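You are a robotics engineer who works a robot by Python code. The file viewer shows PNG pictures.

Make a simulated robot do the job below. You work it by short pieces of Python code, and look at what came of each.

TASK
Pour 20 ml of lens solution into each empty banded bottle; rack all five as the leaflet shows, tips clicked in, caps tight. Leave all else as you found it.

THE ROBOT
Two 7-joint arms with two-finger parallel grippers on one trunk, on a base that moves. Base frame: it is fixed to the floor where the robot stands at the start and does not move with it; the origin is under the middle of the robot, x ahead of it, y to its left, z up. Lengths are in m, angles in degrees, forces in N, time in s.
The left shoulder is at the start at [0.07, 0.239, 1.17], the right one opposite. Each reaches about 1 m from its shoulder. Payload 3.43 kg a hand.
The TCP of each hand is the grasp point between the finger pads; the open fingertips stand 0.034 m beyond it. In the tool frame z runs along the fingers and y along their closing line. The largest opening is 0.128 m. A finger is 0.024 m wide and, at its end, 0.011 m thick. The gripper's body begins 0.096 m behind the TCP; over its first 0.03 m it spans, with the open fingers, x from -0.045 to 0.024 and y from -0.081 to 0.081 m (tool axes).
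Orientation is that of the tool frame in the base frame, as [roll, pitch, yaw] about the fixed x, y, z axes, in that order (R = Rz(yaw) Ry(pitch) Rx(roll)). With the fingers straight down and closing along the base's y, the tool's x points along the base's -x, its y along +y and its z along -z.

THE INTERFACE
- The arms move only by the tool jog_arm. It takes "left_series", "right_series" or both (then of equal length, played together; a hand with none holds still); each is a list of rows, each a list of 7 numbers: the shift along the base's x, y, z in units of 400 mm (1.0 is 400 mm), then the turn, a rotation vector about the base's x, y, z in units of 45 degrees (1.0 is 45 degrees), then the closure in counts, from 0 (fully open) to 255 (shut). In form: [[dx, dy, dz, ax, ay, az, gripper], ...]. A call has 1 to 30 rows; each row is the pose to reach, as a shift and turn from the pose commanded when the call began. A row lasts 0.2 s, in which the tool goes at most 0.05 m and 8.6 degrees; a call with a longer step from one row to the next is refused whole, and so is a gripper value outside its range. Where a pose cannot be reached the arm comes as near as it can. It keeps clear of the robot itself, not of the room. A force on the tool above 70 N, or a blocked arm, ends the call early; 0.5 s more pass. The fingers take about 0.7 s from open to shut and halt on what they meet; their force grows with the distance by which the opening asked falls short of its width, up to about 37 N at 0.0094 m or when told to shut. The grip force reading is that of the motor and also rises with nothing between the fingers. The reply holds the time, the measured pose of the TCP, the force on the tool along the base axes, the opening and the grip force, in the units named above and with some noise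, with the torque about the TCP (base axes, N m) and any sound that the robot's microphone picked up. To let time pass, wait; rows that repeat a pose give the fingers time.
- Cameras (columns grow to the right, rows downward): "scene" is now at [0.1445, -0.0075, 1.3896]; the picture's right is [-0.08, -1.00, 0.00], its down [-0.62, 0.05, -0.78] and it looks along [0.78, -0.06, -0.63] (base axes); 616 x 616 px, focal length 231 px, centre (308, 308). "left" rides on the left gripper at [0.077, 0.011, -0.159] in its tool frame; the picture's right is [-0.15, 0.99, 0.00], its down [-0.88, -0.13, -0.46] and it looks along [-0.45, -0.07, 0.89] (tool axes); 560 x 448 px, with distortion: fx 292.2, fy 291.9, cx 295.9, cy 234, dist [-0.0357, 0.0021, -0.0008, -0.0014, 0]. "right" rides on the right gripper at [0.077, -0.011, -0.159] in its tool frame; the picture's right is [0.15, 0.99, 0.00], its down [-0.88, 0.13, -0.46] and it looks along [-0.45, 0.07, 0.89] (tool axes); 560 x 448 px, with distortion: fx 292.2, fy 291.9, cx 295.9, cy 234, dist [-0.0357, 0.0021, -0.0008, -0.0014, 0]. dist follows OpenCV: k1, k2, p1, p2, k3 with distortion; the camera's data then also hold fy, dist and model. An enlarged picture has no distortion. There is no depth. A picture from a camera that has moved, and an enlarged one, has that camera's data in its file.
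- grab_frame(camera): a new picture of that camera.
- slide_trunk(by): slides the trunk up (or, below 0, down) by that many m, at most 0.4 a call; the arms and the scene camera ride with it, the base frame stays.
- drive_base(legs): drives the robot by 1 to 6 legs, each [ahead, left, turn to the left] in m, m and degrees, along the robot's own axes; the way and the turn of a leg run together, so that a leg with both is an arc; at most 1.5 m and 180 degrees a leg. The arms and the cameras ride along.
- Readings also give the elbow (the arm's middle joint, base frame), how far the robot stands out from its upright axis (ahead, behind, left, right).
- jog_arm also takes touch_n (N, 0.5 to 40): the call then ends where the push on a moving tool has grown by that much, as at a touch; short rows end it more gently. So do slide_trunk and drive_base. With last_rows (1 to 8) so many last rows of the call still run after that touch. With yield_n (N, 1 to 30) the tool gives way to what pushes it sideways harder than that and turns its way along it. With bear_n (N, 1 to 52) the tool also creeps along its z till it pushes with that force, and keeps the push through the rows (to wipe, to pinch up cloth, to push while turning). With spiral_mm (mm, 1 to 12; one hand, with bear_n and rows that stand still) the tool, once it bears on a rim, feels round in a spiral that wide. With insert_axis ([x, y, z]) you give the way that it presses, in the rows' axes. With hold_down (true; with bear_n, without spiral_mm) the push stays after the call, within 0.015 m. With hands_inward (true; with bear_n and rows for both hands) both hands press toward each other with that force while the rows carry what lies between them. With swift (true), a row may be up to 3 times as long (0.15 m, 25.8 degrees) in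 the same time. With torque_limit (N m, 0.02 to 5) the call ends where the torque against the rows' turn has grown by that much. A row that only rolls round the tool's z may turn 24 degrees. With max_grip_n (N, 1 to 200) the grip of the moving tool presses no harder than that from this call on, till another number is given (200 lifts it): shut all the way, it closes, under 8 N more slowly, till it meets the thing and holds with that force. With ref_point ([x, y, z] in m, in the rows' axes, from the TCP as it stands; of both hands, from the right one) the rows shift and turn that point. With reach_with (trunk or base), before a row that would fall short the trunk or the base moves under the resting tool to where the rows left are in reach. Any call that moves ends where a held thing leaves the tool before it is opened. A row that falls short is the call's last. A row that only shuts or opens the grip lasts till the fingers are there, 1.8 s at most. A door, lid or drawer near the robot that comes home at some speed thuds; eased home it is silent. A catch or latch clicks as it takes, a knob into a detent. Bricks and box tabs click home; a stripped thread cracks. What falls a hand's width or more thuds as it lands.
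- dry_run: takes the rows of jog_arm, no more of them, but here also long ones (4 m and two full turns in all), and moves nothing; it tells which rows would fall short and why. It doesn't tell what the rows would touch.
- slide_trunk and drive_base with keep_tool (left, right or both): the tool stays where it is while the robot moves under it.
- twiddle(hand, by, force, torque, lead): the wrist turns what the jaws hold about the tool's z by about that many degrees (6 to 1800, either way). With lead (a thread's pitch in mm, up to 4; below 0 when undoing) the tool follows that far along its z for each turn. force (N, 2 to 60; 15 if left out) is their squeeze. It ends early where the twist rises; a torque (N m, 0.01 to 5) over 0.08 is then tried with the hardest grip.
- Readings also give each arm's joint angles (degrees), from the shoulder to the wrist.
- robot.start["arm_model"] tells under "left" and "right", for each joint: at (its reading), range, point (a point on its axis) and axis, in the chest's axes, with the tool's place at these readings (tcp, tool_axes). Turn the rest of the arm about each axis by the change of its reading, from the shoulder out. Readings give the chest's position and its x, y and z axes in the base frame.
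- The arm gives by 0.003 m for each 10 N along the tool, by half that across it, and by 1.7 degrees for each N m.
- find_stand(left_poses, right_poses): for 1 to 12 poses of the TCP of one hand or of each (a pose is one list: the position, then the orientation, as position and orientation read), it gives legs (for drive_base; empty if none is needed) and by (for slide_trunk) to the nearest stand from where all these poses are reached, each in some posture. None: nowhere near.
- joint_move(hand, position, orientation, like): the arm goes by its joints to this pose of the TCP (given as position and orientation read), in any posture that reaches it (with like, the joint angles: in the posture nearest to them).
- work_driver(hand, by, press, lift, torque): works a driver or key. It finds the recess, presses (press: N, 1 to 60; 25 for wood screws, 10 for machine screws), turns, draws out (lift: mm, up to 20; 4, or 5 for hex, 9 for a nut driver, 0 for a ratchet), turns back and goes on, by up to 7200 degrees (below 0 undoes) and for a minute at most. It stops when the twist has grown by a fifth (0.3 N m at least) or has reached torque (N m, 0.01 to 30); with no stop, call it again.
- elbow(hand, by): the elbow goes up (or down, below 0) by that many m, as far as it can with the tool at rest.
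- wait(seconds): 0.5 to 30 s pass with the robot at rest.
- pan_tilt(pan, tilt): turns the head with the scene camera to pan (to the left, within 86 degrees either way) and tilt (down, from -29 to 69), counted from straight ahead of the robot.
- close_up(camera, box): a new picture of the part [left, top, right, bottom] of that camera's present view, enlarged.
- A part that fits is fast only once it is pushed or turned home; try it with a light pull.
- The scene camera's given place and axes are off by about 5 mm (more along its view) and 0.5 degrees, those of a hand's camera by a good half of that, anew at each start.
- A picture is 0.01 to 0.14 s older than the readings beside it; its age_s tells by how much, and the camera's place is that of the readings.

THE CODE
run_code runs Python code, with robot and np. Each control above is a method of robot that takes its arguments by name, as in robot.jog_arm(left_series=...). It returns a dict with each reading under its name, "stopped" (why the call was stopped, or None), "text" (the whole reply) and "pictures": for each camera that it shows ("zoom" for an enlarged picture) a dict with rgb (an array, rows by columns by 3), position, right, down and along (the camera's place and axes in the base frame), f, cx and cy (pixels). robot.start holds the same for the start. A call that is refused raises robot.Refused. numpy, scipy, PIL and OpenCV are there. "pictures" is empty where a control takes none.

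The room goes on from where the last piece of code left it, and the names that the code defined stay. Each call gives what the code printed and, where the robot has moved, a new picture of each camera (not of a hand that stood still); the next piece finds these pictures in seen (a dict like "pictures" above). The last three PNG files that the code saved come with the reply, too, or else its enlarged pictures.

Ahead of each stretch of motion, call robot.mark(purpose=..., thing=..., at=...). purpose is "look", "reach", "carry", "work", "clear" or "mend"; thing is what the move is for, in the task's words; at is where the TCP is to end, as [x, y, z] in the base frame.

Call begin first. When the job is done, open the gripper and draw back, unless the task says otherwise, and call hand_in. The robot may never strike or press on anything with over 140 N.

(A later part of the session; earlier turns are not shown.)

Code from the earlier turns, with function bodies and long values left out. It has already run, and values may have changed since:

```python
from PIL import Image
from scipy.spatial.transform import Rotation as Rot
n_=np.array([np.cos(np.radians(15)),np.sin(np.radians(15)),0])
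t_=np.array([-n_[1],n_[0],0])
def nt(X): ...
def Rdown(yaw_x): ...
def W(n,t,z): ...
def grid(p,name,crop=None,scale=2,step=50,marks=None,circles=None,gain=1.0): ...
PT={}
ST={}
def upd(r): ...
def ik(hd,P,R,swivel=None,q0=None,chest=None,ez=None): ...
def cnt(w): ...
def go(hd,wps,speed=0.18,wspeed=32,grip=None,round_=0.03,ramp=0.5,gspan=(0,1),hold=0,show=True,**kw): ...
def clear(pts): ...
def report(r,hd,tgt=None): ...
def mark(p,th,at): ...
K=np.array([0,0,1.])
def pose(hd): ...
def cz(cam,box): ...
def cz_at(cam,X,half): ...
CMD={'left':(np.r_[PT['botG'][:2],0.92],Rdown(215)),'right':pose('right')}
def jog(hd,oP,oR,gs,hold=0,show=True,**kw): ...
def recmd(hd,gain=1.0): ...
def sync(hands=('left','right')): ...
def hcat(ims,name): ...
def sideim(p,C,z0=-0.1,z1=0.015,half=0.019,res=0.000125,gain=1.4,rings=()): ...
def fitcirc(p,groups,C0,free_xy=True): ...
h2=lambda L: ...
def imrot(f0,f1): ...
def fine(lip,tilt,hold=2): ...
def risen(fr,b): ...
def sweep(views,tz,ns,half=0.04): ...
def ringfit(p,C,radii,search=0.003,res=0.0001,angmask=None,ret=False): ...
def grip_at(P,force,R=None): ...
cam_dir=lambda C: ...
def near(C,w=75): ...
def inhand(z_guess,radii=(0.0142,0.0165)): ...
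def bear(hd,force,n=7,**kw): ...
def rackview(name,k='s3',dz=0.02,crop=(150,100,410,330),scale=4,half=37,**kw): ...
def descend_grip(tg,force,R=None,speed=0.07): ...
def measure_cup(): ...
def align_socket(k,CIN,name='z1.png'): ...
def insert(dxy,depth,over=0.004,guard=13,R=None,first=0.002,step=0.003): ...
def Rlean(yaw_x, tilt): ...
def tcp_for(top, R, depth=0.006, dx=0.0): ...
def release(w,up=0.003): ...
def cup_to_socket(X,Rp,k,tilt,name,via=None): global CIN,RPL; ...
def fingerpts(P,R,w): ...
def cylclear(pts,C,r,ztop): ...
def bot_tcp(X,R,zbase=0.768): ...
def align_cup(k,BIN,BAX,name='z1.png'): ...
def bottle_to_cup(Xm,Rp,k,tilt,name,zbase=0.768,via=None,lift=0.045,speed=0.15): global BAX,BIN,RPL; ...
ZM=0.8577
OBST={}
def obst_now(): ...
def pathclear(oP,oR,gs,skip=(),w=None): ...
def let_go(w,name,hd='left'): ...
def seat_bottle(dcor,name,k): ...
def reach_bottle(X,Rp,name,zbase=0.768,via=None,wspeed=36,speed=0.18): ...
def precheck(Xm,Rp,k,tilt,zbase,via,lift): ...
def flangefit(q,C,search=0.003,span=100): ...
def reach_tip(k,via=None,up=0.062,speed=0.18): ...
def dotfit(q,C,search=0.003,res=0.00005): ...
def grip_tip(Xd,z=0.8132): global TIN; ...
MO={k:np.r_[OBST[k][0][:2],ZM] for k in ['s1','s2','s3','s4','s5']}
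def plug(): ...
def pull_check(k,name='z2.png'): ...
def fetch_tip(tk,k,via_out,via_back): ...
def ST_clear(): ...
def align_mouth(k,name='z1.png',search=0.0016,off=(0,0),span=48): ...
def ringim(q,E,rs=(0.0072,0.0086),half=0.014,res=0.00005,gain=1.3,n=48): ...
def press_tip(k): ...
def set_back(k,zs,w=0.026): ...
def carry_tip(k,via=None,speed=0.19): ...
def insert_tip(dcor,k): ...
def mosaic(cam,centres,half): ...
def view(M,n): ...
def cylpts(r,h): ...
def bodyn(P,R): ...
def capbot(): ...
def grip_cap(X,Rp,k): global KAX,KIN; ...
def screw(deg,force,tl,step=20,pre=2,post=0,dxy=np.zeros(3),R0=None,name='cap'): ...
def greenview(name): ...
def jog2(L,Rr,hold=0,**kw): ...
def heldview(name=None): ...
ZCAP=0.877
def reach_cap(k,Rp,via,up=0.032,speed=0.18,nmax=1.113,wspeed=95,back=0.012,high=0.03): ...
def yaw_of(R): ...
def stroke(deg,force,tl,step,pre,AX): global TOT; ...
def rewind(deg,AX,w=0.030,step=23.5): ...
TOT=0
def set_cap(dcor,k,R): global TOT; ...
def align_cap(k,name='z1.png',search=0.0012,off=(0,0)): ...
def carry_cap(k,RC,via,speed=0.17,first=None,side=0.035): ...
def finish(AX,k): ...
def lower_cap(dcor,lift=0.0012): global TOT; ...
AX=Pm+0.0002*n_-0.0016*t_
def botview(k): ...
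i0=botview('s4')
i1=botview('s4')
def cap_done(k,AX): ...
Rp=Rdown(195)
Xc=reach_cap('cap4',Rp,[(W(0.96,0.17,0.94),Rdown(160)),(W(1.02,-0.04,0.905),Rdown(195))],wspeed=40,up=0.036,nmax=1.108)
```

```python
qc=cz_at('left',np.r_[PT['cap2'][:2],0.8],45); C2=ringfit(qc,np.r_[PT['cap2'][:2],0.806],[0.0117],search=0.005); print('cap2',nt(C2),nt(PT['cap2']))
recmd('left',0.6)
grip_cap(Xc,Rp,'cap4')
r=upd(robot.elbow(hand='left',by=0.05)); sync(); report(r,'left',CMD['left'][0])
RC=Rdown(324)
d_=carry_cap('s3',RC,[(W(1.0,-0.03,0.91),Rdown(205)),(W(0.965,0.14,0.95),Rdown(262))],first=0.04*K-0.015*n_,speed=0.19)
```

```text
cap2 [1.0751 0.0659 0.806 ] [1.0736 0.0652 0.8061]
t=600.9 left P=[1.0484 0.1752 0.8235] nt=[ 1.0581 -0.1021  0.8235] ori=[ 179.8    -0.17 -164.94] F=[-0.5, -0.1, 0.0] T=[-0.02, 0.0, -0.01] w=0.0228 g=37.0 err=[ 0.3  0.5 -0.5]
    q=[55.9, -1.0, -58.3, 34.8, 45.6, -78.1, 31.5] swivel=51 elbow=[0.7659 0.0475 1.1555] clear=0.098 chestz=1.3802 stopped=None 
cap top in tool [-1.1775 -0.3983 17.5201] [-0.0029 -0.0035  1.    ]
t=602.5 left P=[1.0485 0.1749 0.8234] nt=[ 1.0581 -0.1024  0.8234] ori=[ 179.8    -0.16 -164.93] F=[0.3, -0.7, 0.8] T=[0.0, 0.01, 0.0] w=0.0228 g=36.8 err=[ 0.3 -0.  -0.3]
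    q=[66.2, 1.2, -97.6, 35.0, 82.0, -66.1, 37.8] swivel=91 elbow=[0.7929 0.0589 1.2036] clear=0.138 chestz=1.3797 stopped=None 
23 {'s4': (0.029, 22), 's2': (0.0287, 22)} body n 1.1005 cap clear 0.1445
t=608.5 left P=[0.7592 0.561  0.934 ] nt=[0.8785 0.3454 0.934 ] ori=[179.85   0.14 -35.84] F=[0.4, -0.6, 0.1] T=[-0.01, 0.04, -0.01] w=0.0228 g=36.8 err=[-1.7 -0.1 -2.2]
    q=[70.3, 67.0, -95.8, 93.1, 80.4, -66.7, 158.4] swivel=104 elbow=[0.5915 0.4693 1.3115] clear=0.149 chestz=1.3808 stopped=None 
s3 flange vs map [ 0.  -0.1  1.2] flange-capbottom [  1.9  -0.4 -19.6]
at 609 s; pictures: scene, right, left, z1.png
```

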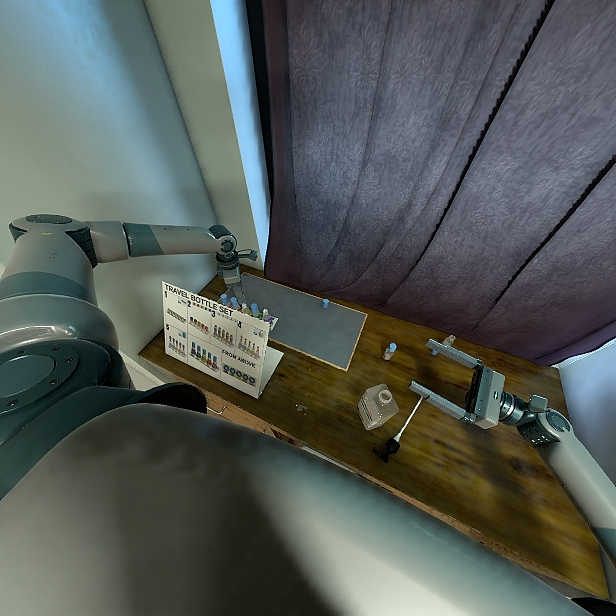

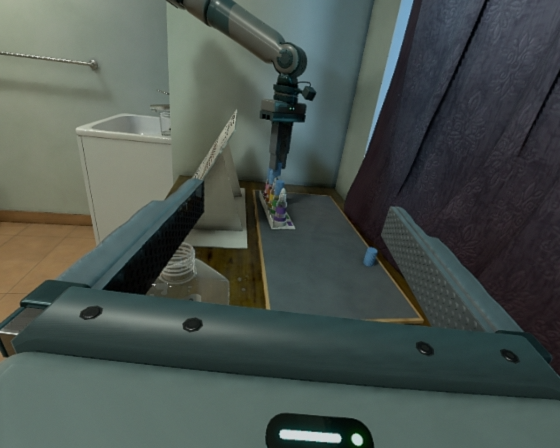

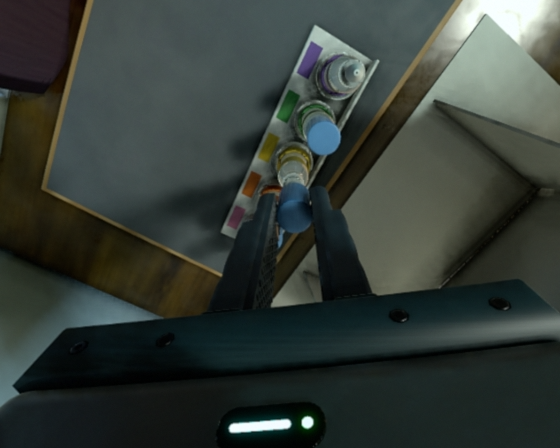

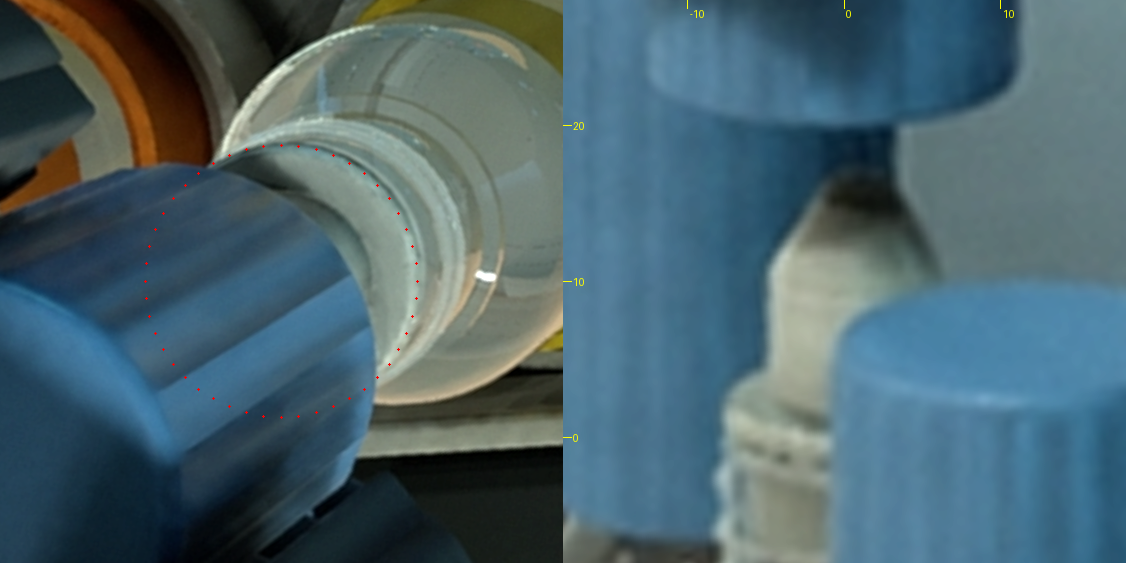

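```python
def set_cap2(dcor):
    global AX
    Pm=pose('left')[0]; AX=Pm+np.r_[dcor[:2],0]; h=capbot()[2]-ZM
    mark('carry','cap',AX-(h+0.013)*K)
    zs_=[0.002,0.006,0.011,h-0.0055,h-0.0055]
    r=jog('left',[AX-z*K for z in zs_],[RC]*len(zs_),[255]*len(zs_),touch_n=5)
    e=AX-pose('left')[0]; e[2]=0; print('   left over',nt(e)*1000)
    CMD['left']=(pose('left')[0]+0.25*e,RC)
    return lower_cap(e,lift=0)
dep=set_cap2(0.0016*n_-0.001*t_)
if dep>0.0105:
    r=stroke(312,15,0.15,23.9,1,AX)
qr=rackview('z2.png','s3',dz=0.07,crop=(200,140,360,300),scale=5,half=37)
```

```text
t=609.8 left P=[0.7614 0.5602 0.9181] nt=[0.8805 0.3441 0.9181] ori=[179.8    0.09 -35.88] F=[0.9, -0.6, -0.6] T=[0.03, 0.0, -0.01] w=0.0228 g=36.4 err=[ 0.5 -0.3 -0.7]
    q=[68.8, 65.9, -95.9, 91.6, 79.9, -65.2, 158.2] swivel=105 elbow=[0.5964 0.4654 1.304 ] clear=0.136 chestz=1.3808 stopped=None 
   left over [-0.4  0.4  0. ]
t=611.9 left P=[0.7601 0.5604 0.8985] nt=[0.8792 0.3445 0.8985] ori=[179.8   -0.02 -35.88] F=[0.5, -0.9, 0.8] T=[-0.03, -0.03, 0.01] w=0.0228 g=36.4 err=[-0.9 -0.1  1.3]
    q=[66.8, 64.9, -96.0, 89.8, 79.4, -63.1, 157.8] swivel=106 elbow=[0.5993 0.4615 1.2949] clear=0.12 chestz=1.3808 stopped=None 
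cap bottom below mouth mm 14.7
t=616.4 left P=[0.7607 0.5605 0.8953] nt=[0.8798 0.3445 0.8953] ori=[179.77  -0.24  12.33] F=[0.3, 0.4, 14.5] T=[0.0, -0.03, 0.01] w=0.0228 g=36.6 err=[ 0.9  0.3 -2.8]
    q=[66.7, 64.6, -96.6, 89.3, 79.4, -62.1, -154.1] swivel=106 elbow=[0.5995 0.4589 1.2938] clear=0.116 chestz=1.3802 stopped=None 
   turned 311.8 total 311.8 cap below mouth 18.0 Tz 0.01 Fz 14.5 off axis [-0.3  0.1]
at 616 s; pictures: scene, right, left, z2.png
```

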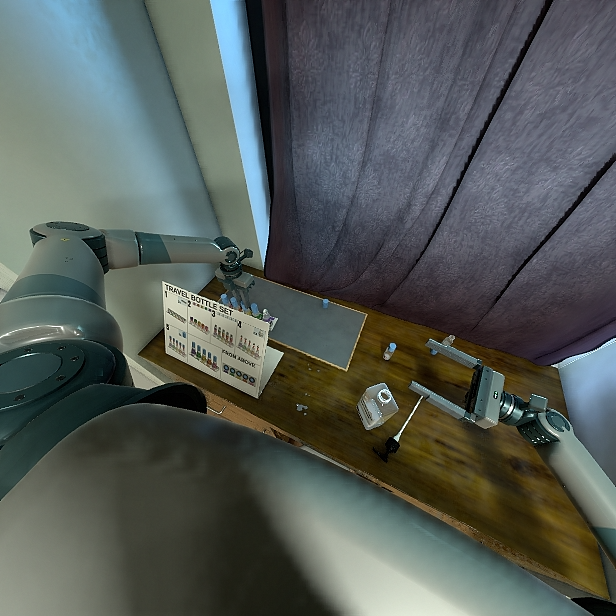

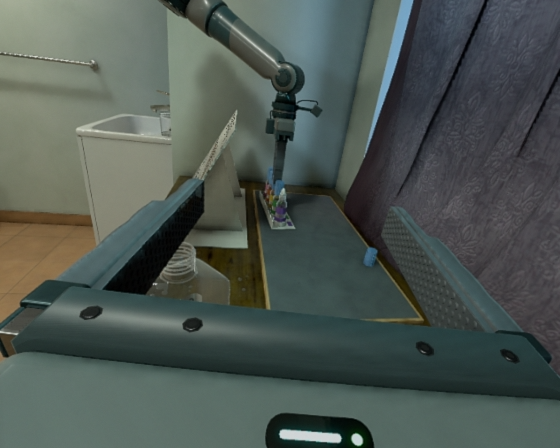

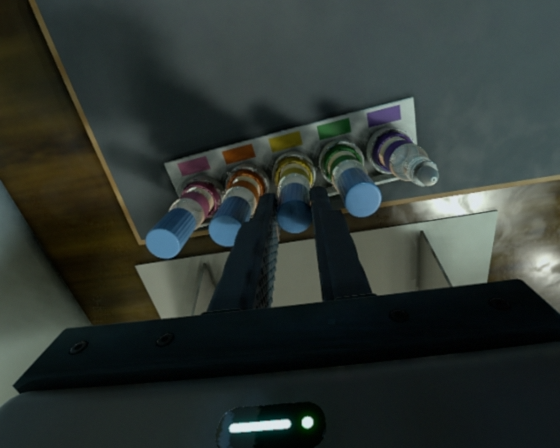

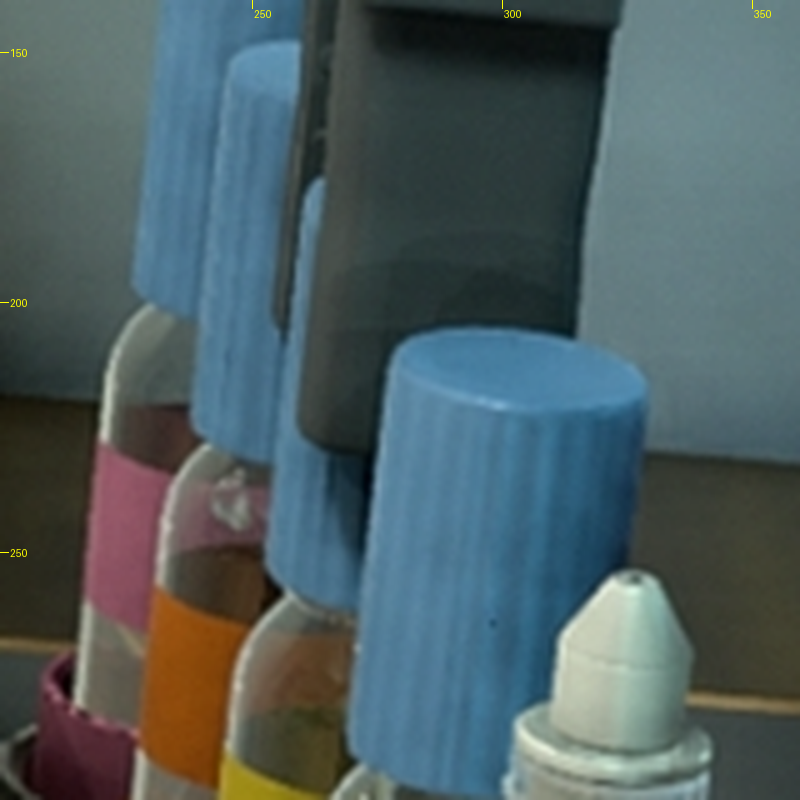

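```python
def finish(AX,k):
    r=rewind(305,AX,w=0.029)
    r=stroke(505-TOT,16,0.12,23.9,1,AX)
    if not r['stopped']: r=stroke(84,45,0.22,7,2,AX)
    return r
r=finish(AX,'s3')
qr=rackview('z2.png','s3',dz=0.07,crop=(200,140,360,300),scale=5,half=37)
```

```text
t=620.7 left P=[0.761  0.5608 0.8964] nt=[0.8802 0.3448 0.8964] ori=[179.9    0.01 -42.97] F=[0.2, -0.2, -0.6] T=[-0.06, 0.0, 0.02] w=0.0224 g=37.4 err=[0.  0.4 0.6]
    q=[56.1, 64.6, -81.0, 89.7, 75.1, -68.3, 149.5] swivel=99 elbow=[0.5869 0.4608 1.2664] clear=0.112 chestz=1.3806 stopped=None 
t=623.8 left P=[0.7604 0.559  0.8939] nt=[0.8792 0.3432 0.8939] ori=[179.77   0.12 124.05] F=[-0.5, -0.7, 15.2] T=[-0.1, 0.05, 0.01] w=0.0224 g=36.9 err=[ 0.6 -1.1 -1.9]
    q=[58.6, 64.6, -85.0, 89.3, 76.1, -66.2, -43.2] swivel=101 elbow=[0.5871 0.4596 1.2731] clear=0.11 chestz=1.3804 stopped=None 
   turned 193.0 total 504.8 cap below mouth 19.3 Tz 0.01 Fz 15.2 off axis [-1.  -1.2]
t=626.2 left P=[0.7624 0.5622 0.8935] nt=[0.882  0.3457 0.8935] ori=[179.63   0.41  82.63] F=[-1.3, -2.3, 8.3] T=[-0.2, 0.15, 0.01] w=0.0224 g=36.7 err=[4.9 2.7 6.4]
    q=[59.1, 64.7, -85.5, 89.1, 76.8, -66.0, -85.1] swivel=101 elbow=[0.59   0.4615 1.2726] clear=0.111 chestz=1.3793 stopped=stopped in row 9 (left hand): the torque grew by the amount asked; the commanded pose is now the measured one ['stopped in row 9 (left hand): the torque grew by the amount asked; the commanded pose is now the measured one']
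   turned 41.4 total 546.2 cap below mouth 19.7 Tz 0.01 Fz 8.3 off axis [1.9 1.3]
at 626 s; pictures: scene, right, left, z2.png
```

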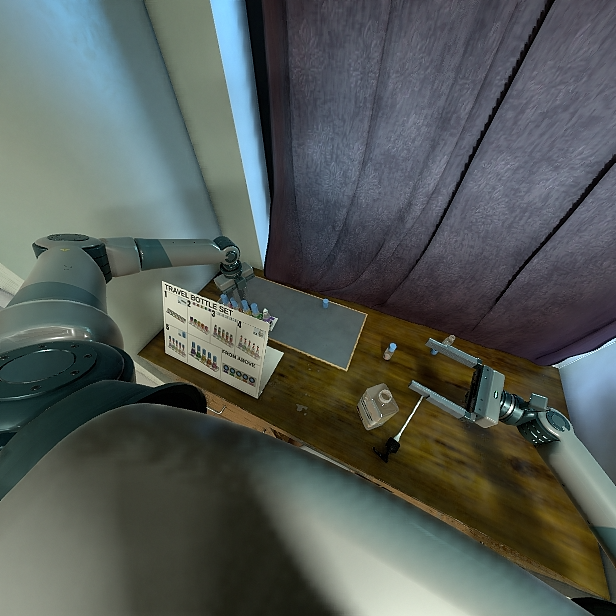

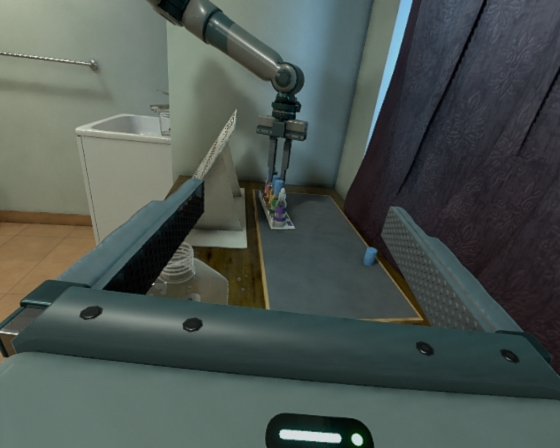

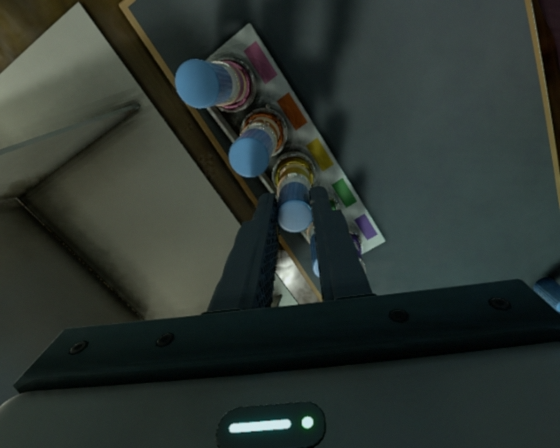

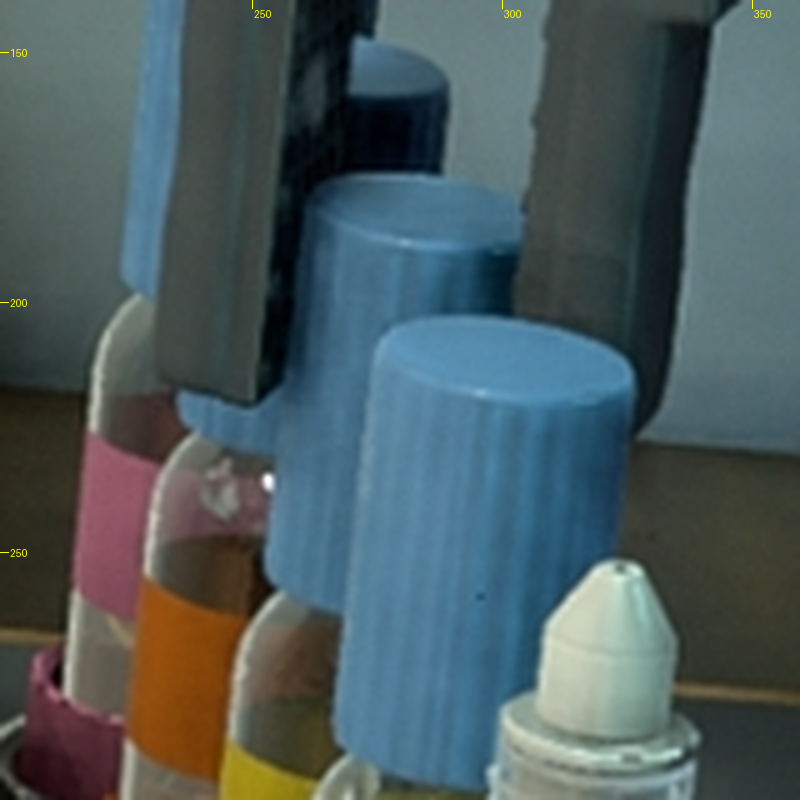

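```python
PT['cap2']=np.r_[(C2-0.0005*n_)[:2],0.806]
cap_done('s3',AX)
Rp=Rlean(195,6)
Xc=reach_cap('cap2',Rp,[(W(0.97,0.19,0.935),Rdown(160)),(W(1.03,0.09,0.90),Rp)],wspeed=40,up=0.036,nmax=1.110)
```

```text
20 {'s1': (0.0261, 6), 's3': (0.004, 0), 's4': (0.0175, 0), 's2': (0.0163, 0)} body n 1.1057
t=632.3 left P=[1.0147 0.341  0.8421] nt=[1.0684 0.0667 0.8421] ori=[ 179.3     5.93 -164.68] F=[-0.5, 0.0, 0.3] T=[0.01, -0.01, 0.03] w=0.0413 g=0.1 err=[-0.6  0.7 -3.6]
    q=[59.2, 23.1, -76.5, 57.0, 61.4, -70.8, 36.1] swivel=77 elbow=[0.7585 0.2221 1.1779] clear=0.094 chestz=1.3786 stopped=None 
cap vs map [1. 0. 0.]
at 632 s; pictures: scene, right, left, z1.png
```

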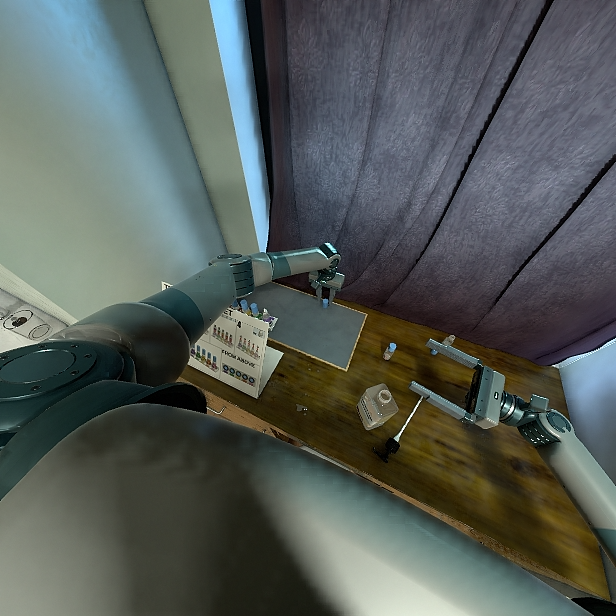

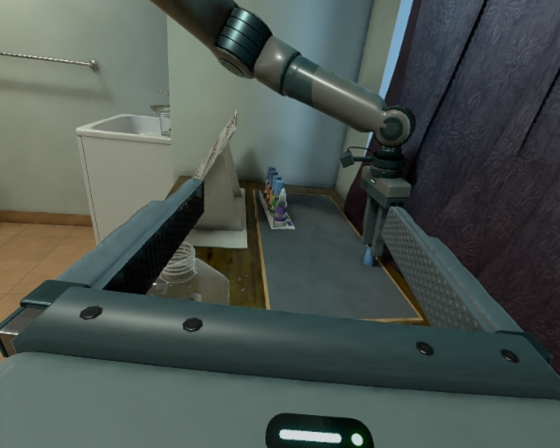

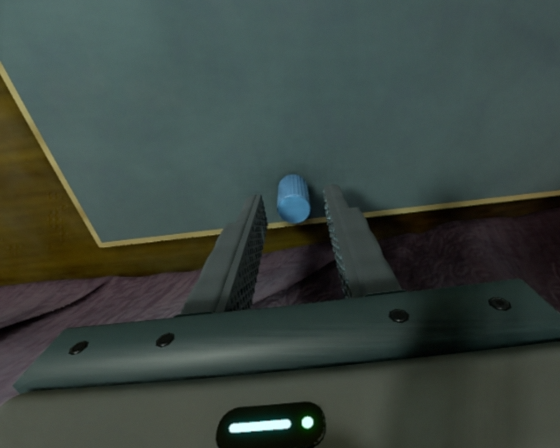

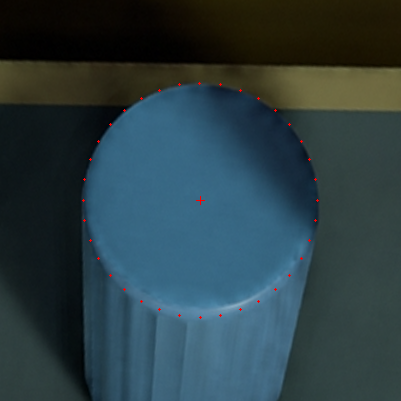

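```python
recmd('left',0.7)
grip_cap(Xc,Rp,'cap2'); KAX=np.array([KAX[0],0,KAX[2]]); KAX/=np.linalg.norm(KAX); lean=np.degrees(np.arctan2(KAX[0],KAX[2])); print(lean)
RC=Rlean(308,abs(lean)); print(RC@KAX)
d_=carry_cap('s1',RC,[(W(1.01,0.12,0.905),Rlean(212,abs(lean)))],first=0.04*K-0.018*n_,speed=0.18)
```

```text
t=634.1 left P=[1.0172 0.3408 0.8236] nt=[1.0707 0.0659 0.8236] ori=[ 179.71    5.98 -165.08] F=[0.0, 0.0, 0.6] T=[-0.02, 0.03, 0.02] w=0.0224 g=36.6 err=[-1.3 -0.3 -0.2]
    q=[58.7, 21.5, -77.6, 52.9, 62.5, -67.9, 33.7] swivel=78 elbow=[0.7599 0.2104 1.1732] clear=0.089 chestz=1.3795 stopped=None 
cap top in tool [-2.6227 -0.201  18.0106] [ 0.1041 -0.005   0.9946]
5.977449273104395
[ 0.  0. -1.]
20 {} body n 1.1033 cap clear 0.0886
t=639.7 left P=[0.7948 0.4712 0.9352] nt=[0.8897 0.2494 0.9352] ori=[179.98   6.01 -52.01] F=[-0.4, 0.3, 0.5] T=[0.01, 0.01, 0.0] w=0.0224 g=36.9 err=[ 0.8  0.7 -1.2]
    q=[46.2, 54.0, -59.1, 98.7, 62.3, -92.5, 152.2] swivel=78 elbow=[0.6162 0.4162 1.2017] clear=0.118 chestz=1.3791 stopped=None 
s1 flange vs map [-0.5 -0.4  1.2] flange-capbottom [ -1.5  -0.9 -20.6]
at 640 s; pictures: scene, left, z1.png
```

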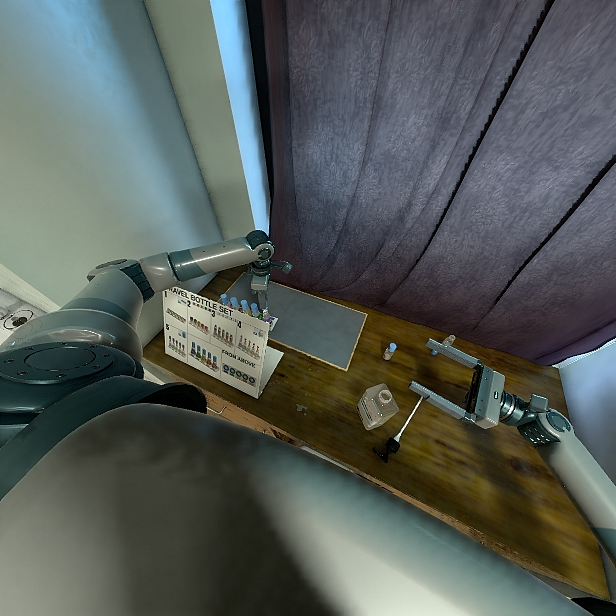

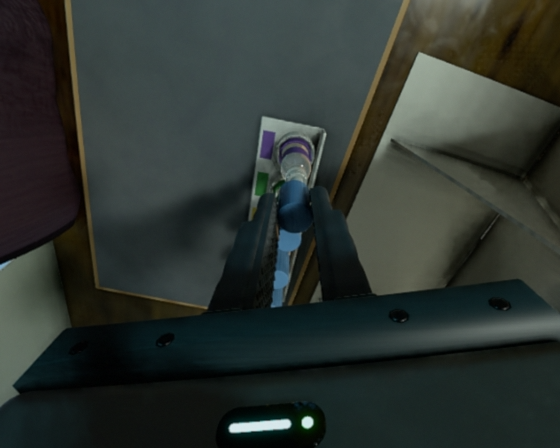

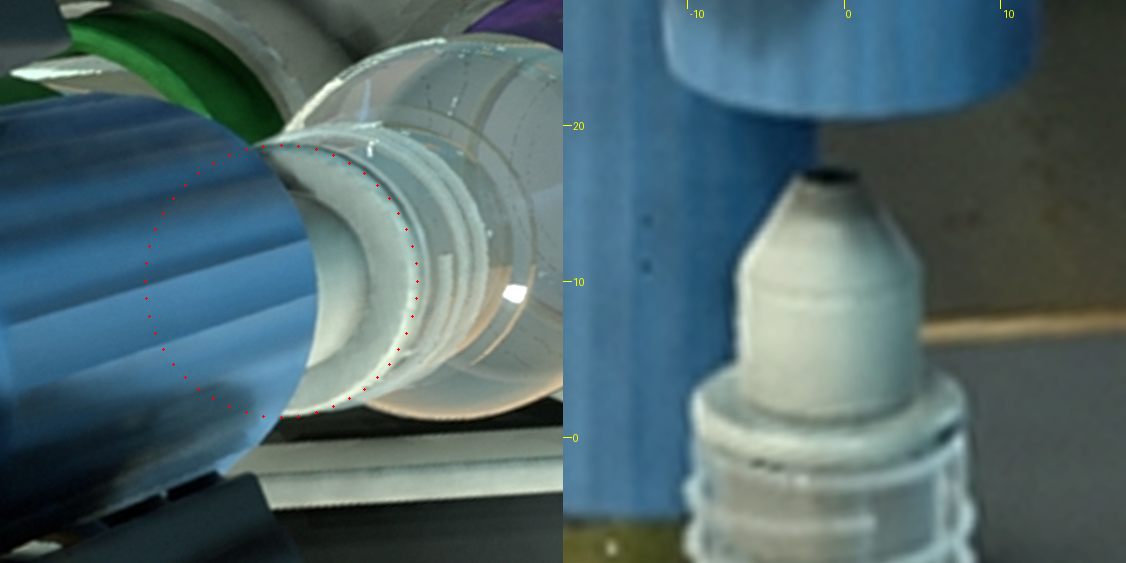

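```python
dep=set_cap2(-0.00155*n_-0.0014*t_)
if dep>0.0105:
    P,R=pose('left'); top=P+R@KIN; AX=np.r_[((top+AX+RC@KIN)/2)[:2],top[2]+0.0175]; R1=Rdown(311); P0,R0_=CMD['left']
    mark('work','cap',AX)
    Rm=Rot.from_matrix([R0_,R1]).mean().as_matrix()
    r=jog('left',[P0+0.0008*K,(P0+AX)/2,AX,AX,AX],[R0_,Rm,R1,R1,R1],[cnt(0.03)]*4+[255],max_grip_n=200)
    P,R=pose('left'); q=cz('left',[235,165,355,261]); Xt=ringfit(q,top,[0.0117],search=0.003); KIN=R.T@(Xt-P); KAX=np.array([0,0,1.]); print('cap top in tool',KIN*1000)
qr=rackview('z2.png','s1',dz=0.07,crop=(200,140,360,320),scale=5,half=37)
```

```text
t=641.0 left P=[0.7939 0.4682 0.9194] nt=[0.888  0.2467 0.9194] ori=[179.96   6.03 -51.97] F=[0.3, 0.2, -0.2] T=[0.01, 0.03, 0.03] w=0.0224 g=36.5 err=[ 0.2 -1.3  0.5]
    q=[45.0, 53.3, -59.5, 97.8, 61.1, -91.1, 152.1] swivel=78 elbow=[0.6153 0.4127 1.1943] clear=0.106 chestz=1.3791 stopped=None 
   left over [0.1 1.3 0. ]
t=643.0 left P=[0.7935 0.4689 0.8988] nt=[0.8878 0.2476 0.8988] ori=[-179.97    6.06  -51.97] F=[-0.6, 0.3, 4.2] T=[-0.05, 0.08, 0.04] w=0.0224 g=36.4 err=[-0.2 -0.5  1.5]
    q=[43.6, 52.5, -59.8, 95.8, 59.8, -89.1, 151.3] swivel=79 elbow=[0.6139 0.4072 1.187 ] clear=0.093 chestz=1.3799 stopped=None 
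cap bottom below mouth mm 14.5
t=645.3 left P=[0.7904 0.474  0.8975] nt=[0.8861 0.2533 0.8975] ori=[-179.72   -0.    -48.99] F=[0.2, 0.4, -0.1] T=[0.01, 0.01, 0.01] w=0.0224 g=36.8 err=[-0.6  1.1 -1.2]
    q=[40.5, 55.2, -56.7, 96.5, 62.8, -83.2, 151.6] swivel=80 elbow=[0.5934 0.423  1.188 ] clear=0.09 chestz=1.3789 stopped=None 
cap top in tool [-1.266  -0.5626 16.2793]
at 645 s; pictures: scene, left, z2.png
```

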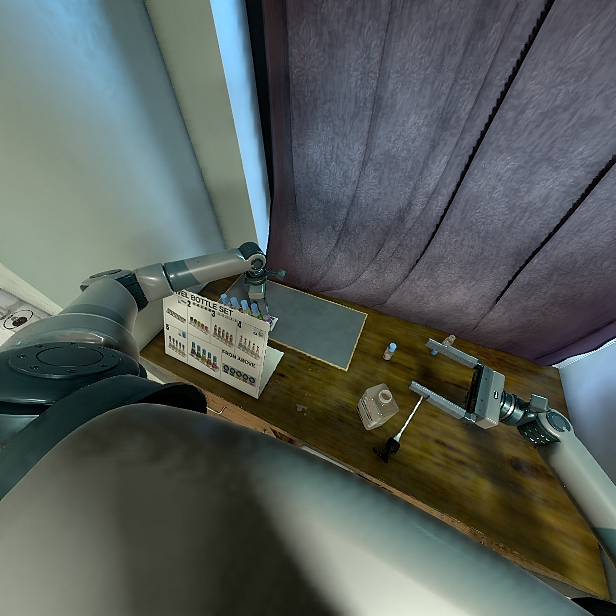

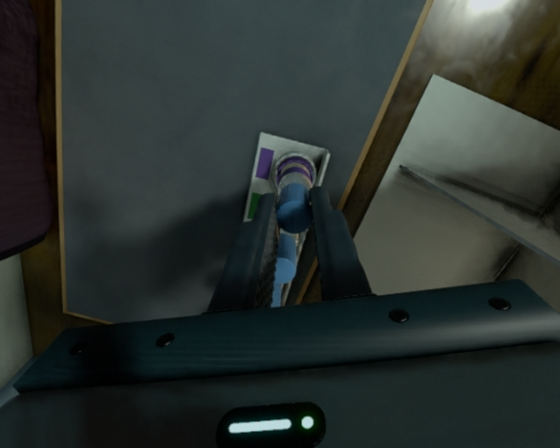

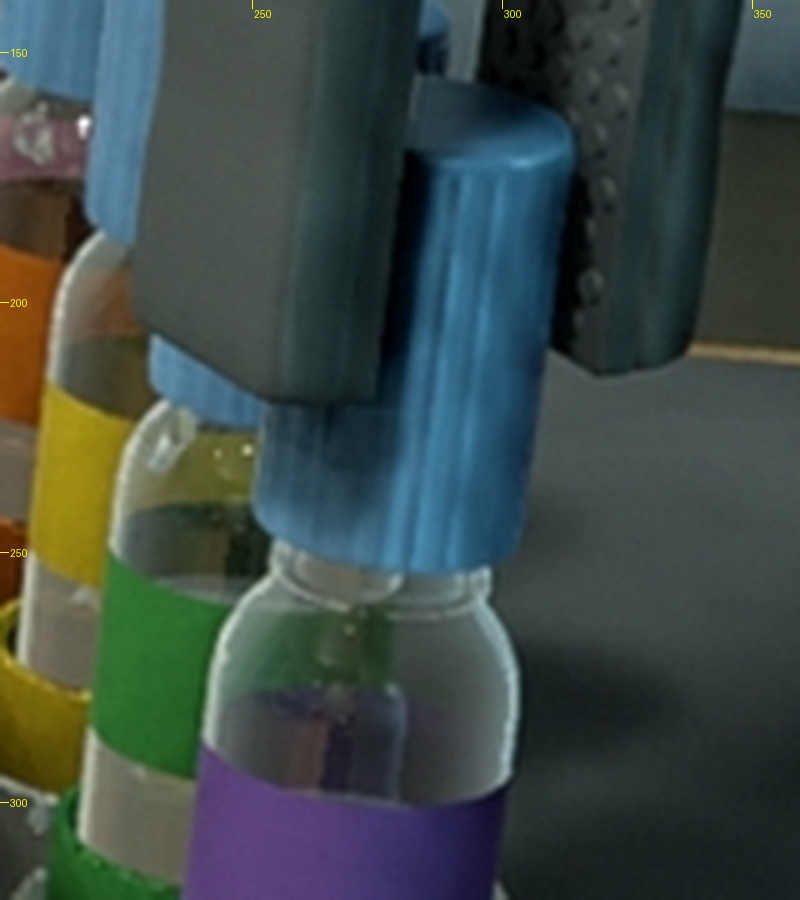

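```python
TOT=0
r=stroke(308,15,0.15,23.9,1,AX)
if not r['stopped'] and TOT>300:
    r=finish(AX,'s1')
qr=rackview('z2.png','s1',dz=0.07,crop=(200,140,360,320),scale=5,half=37)
```

```text
t=649.9 left P=[0.7906 0.4725 0.8938] nt=[0.8859 0.2518 0.8938] ori=[-179.72   -0.28    3.21] F=[-0.3, 0.3, 13.7] T=[0.04, 0.13, 0.04] w=0.0224 g=37.2 err=[ 0.7 -0.  -4.9]
    q=[57.7, 58.4, -83.1, 95.8, 70.3, -71.1, -151.3] swivel=95 elbow=[0.6201 0.4337 1.249 ] clear=0.109 chestz=1.379 stopped=None 
   turned 307.8 total 307.8 cap below mouth 18.2 Tz 0.04 Fz 13.7 off axis [-0.5 -0.2]
t=654.1 left P=[0.7907 0.4725 0.8943] nt=[0.8861 0.2518 0.8943] ori=[-179.93   -0.03  -51.93] F=[-0.4, -0.5, 0.3] T=[0.0, 0.03, -0.01] w=0.0229 g=37.1 err=[-0.3 -0.3 -0.1]
    q=[35.5, 52.7, -48.7, 96.1, 59.7, -86.9, 146.3] swivel=74 elbow=[0.585  0.4117 1.1654] clear=0.079 chestz=1.3796 stopped=None 
t=657.2 left P=[0.7918 0.4726 0.8926] nt=[0.8872 0.2516 0.8926] ori=[179.73   0.26 111.17] F=[0.5, -0.6, 15.5] T=[0.07, 0.04, 0.03] w=0.0229 g=36.7 err=[ 2.1  0.1 -1.8]
    q=[48.8, 57.1, -70.1, 95.5, 66.9, -76.4, -45.9] swivel=88 elbow=[0.6076 0.4291 1.2184] clear=0.098 chestz=1.3789 stopped=None 
   turned 196.9 total 504.7 cap below mouth 19.4 Tz 0.03 Fz 15.5 off axis [ 0.8 -0.4]
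t=659.7 left P=[0.7943 0.4728 0.8911] nt=[0.8896 0.2511 0.8911] ori=[-179.94    0.08   70.29] F=[-2.3, -1.3, 6.8] T=[-0.16, 0.25, 0.0] w=0.0229 g=36.5 err=[6.7 0.9 5.5]
    q=[51.5, 57.3, -73.7, 95.5, 68.1, -75.5, -86.0] swivel=90 elbow=[0.6144 0.4303 1.2254] clear=0.102 chestz=1.3784 stopped=stopped in row 9 (left hand): the torque grew by the amount asked; the commanded pose is now the measured one ['stopped in row 9 (left hand): the torque grew by the amount asked; the commanded pose is now the measured one']
   turned 40.9 total 545.6 cap below mouth 20.8 Tz 0.0 Fz 6.8 off axis [ 3.1 -0.9]
at 660 s; pictures: scene, right, left, z2.png
```

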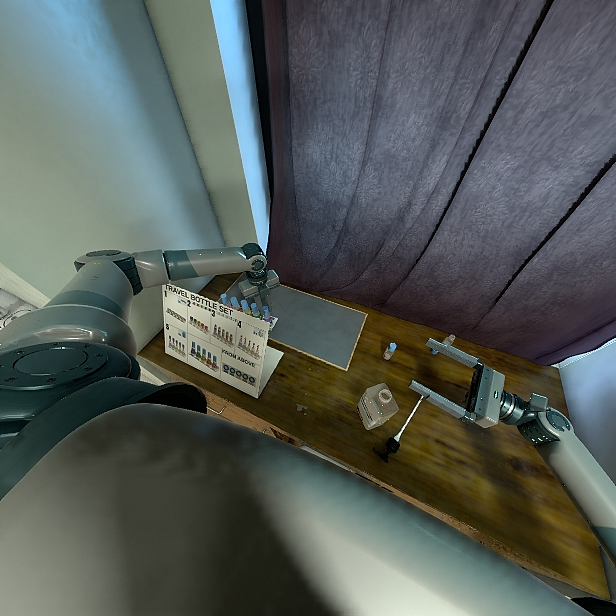

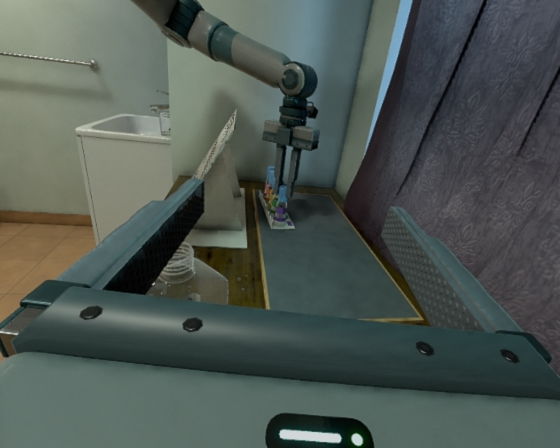

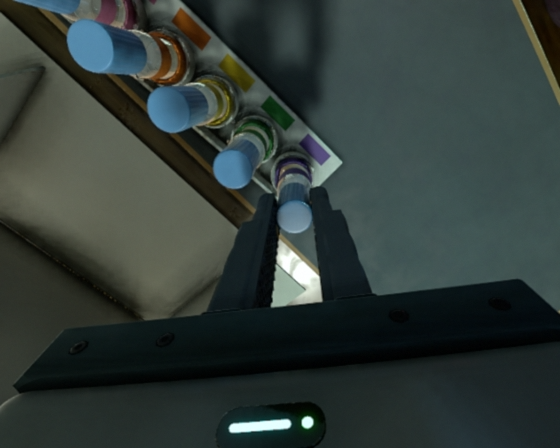

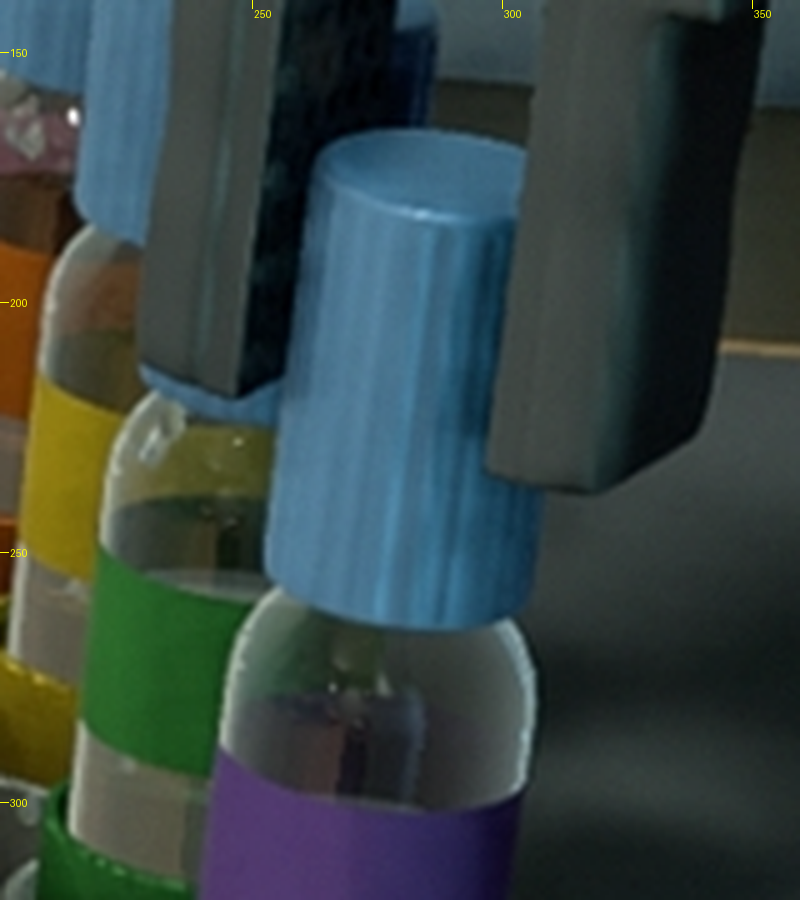

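```python
cap_done('s1',AX)
P,R=CMD['left']; END=W(0.95,0.32,1.04)
mark('clear','rack',END)
r=go('left',[(P+0.04*K,R),(END,Rdown(45))],speed=0.16,grip=0,gspan=(0.35,0.9),hold=2,round_=0.015)
q=cz_at('left',np.r_[MO['s3'][:2],0.82],105); grid(q,'z1.png',scale=2,gain=1.5,step=0)
qr=cz_at('right',MO['s2']-0.04*K,42); grid(qr,'z2.png',crop=(150,30,410,448),scale=2.4,gain=1.3,step=0)
p=robot.close_up(camera='scene',box=[155,272,295,412])['pictures']['zoom']; Image.fromarray(p['rgb']).resize((1000,1000),Image.LANCZOS).save('z3.png')
```

```text
t=662.7 left P=[0.8333 0.5547 1.0368] nt=[0.9485 0.3201 1.0368] ori=[179.53   0.    45.1 ] F=[-0.2, -0.3, 0.0] T=[0.0, 0.02, 0.0] w=0.128 g=0.1 err=[-1.5 -0.3 -3.2]
    q=[65.1, 60.5, -69.0, 88.3, 78.2, -88.0, -123.4] swivel=83 elbow=[0.626  0.4442 1.2903] clear=0.214 chestz=1.3794 stopped=None
at 663 s; pictures: scene, right, left, z1.png, z2.png, z3.png
```

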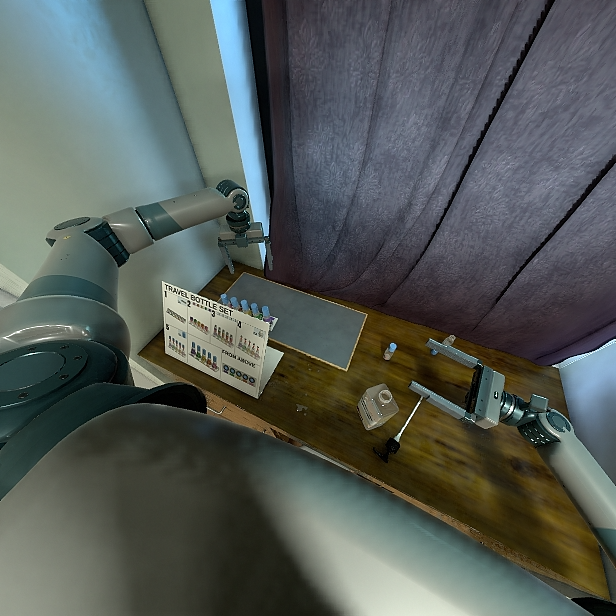

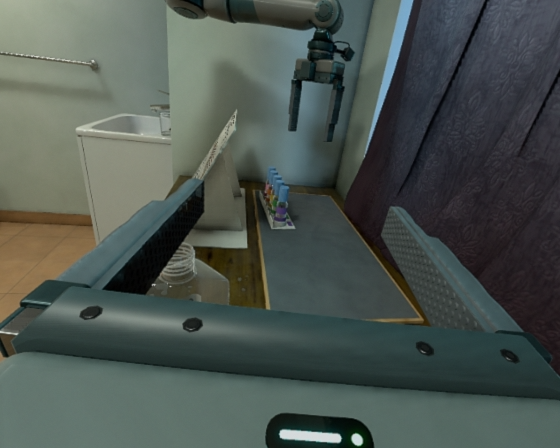

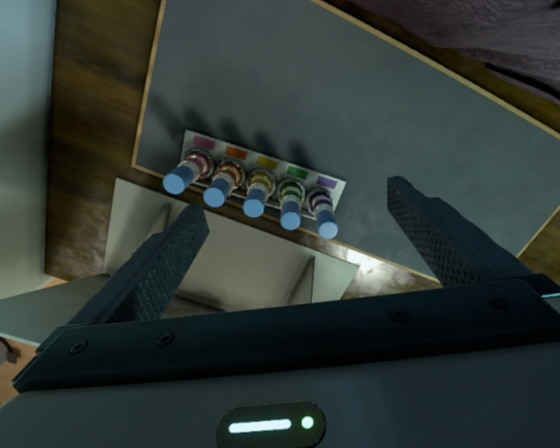

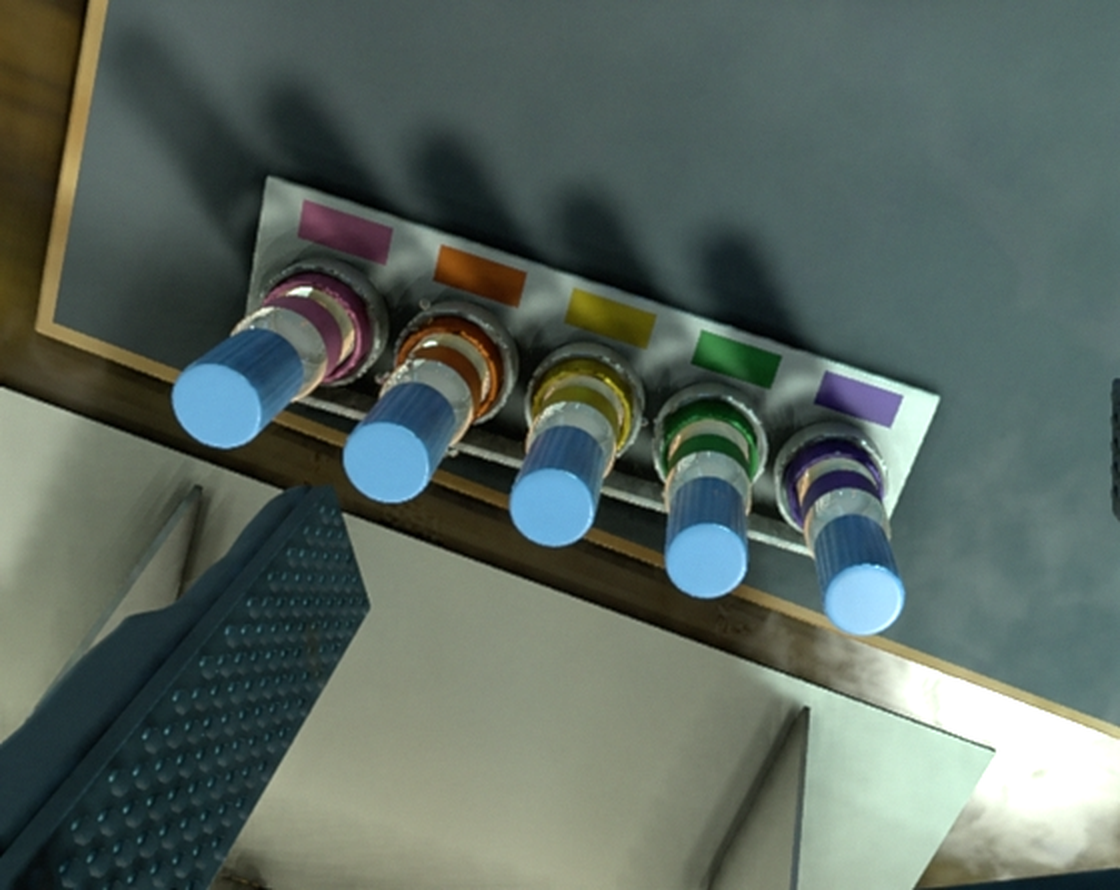

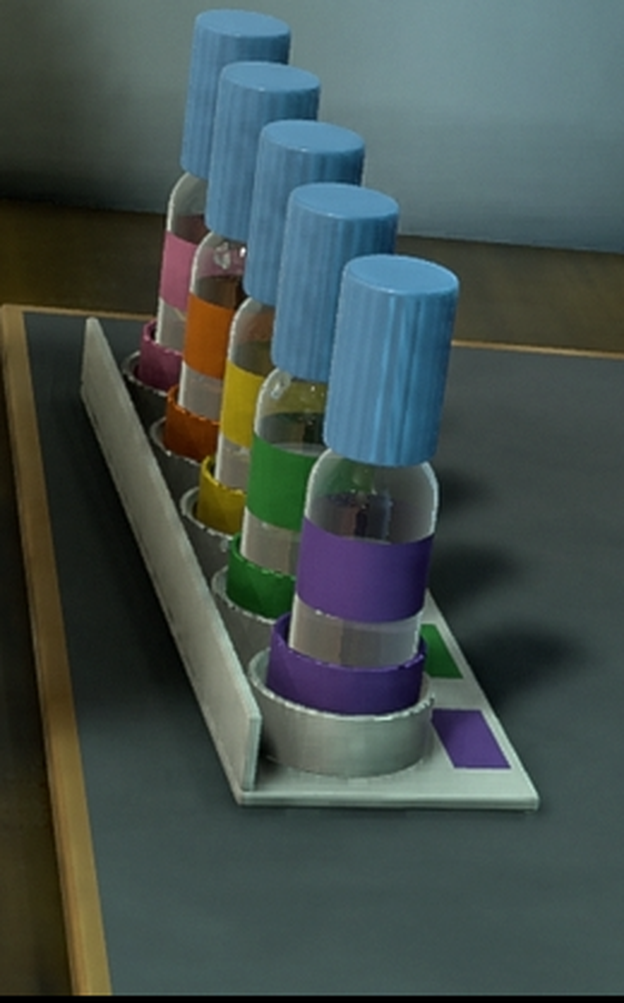

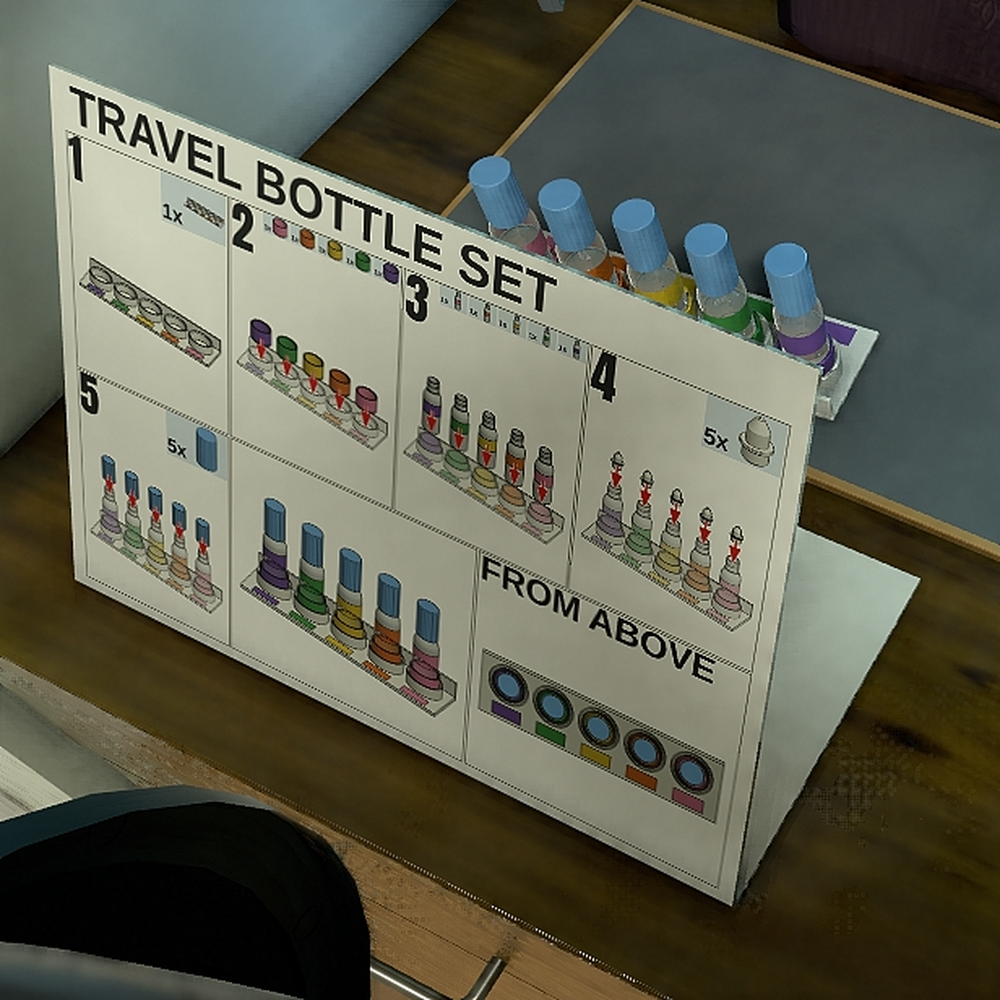

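```python
q=cz_at('left',np.r_[MO['s3'][:2],0.85],75); qr=cz_at('right',MO['s3']+0.0*K,37); tops=[]
for k in ['s1','s2','s3','s4','s5']:
    X=ringfit(q,np.r_[MO[k][:2],0.8765],[0.0117],search=0.004); tops.append(X); print(k,nt(X))
grid(qr,'z2.png',crop=(200,100,360,330),scale=4,gain=1.3,step=0,circles=[(X,0.0117) for X in tops])
p=robot.close_up(camera='scene',box=[280,305,470,475])['pictures']['zoom']; Image.fromarray(p['rgb']).resize((1000,int(1000*p['rgb'].shape[0]/p['rgb'].shape[1])),Image.LANCZOS).save('z3.png')
print(ST['left_gripper_width'],ST['right_gripper_width'],ST['left_wrist_force'],ST['right_wrist_force'])
```

```text
s1 [0.8879 0.2515 0.8765]
s2 [0.8825 0.2987 0.8765]
s3 [0.8816 0.345  0.8765]
s4 [0.8775 0.3914 0.8765]
s5 [0.8763 0.4377 0.8765]
0.128 0.1279 [-0.2, -0.3, 0.0] [-0.1, -0.4, -0.4]
at 663 s; pictures: z2.png, z3.png
```

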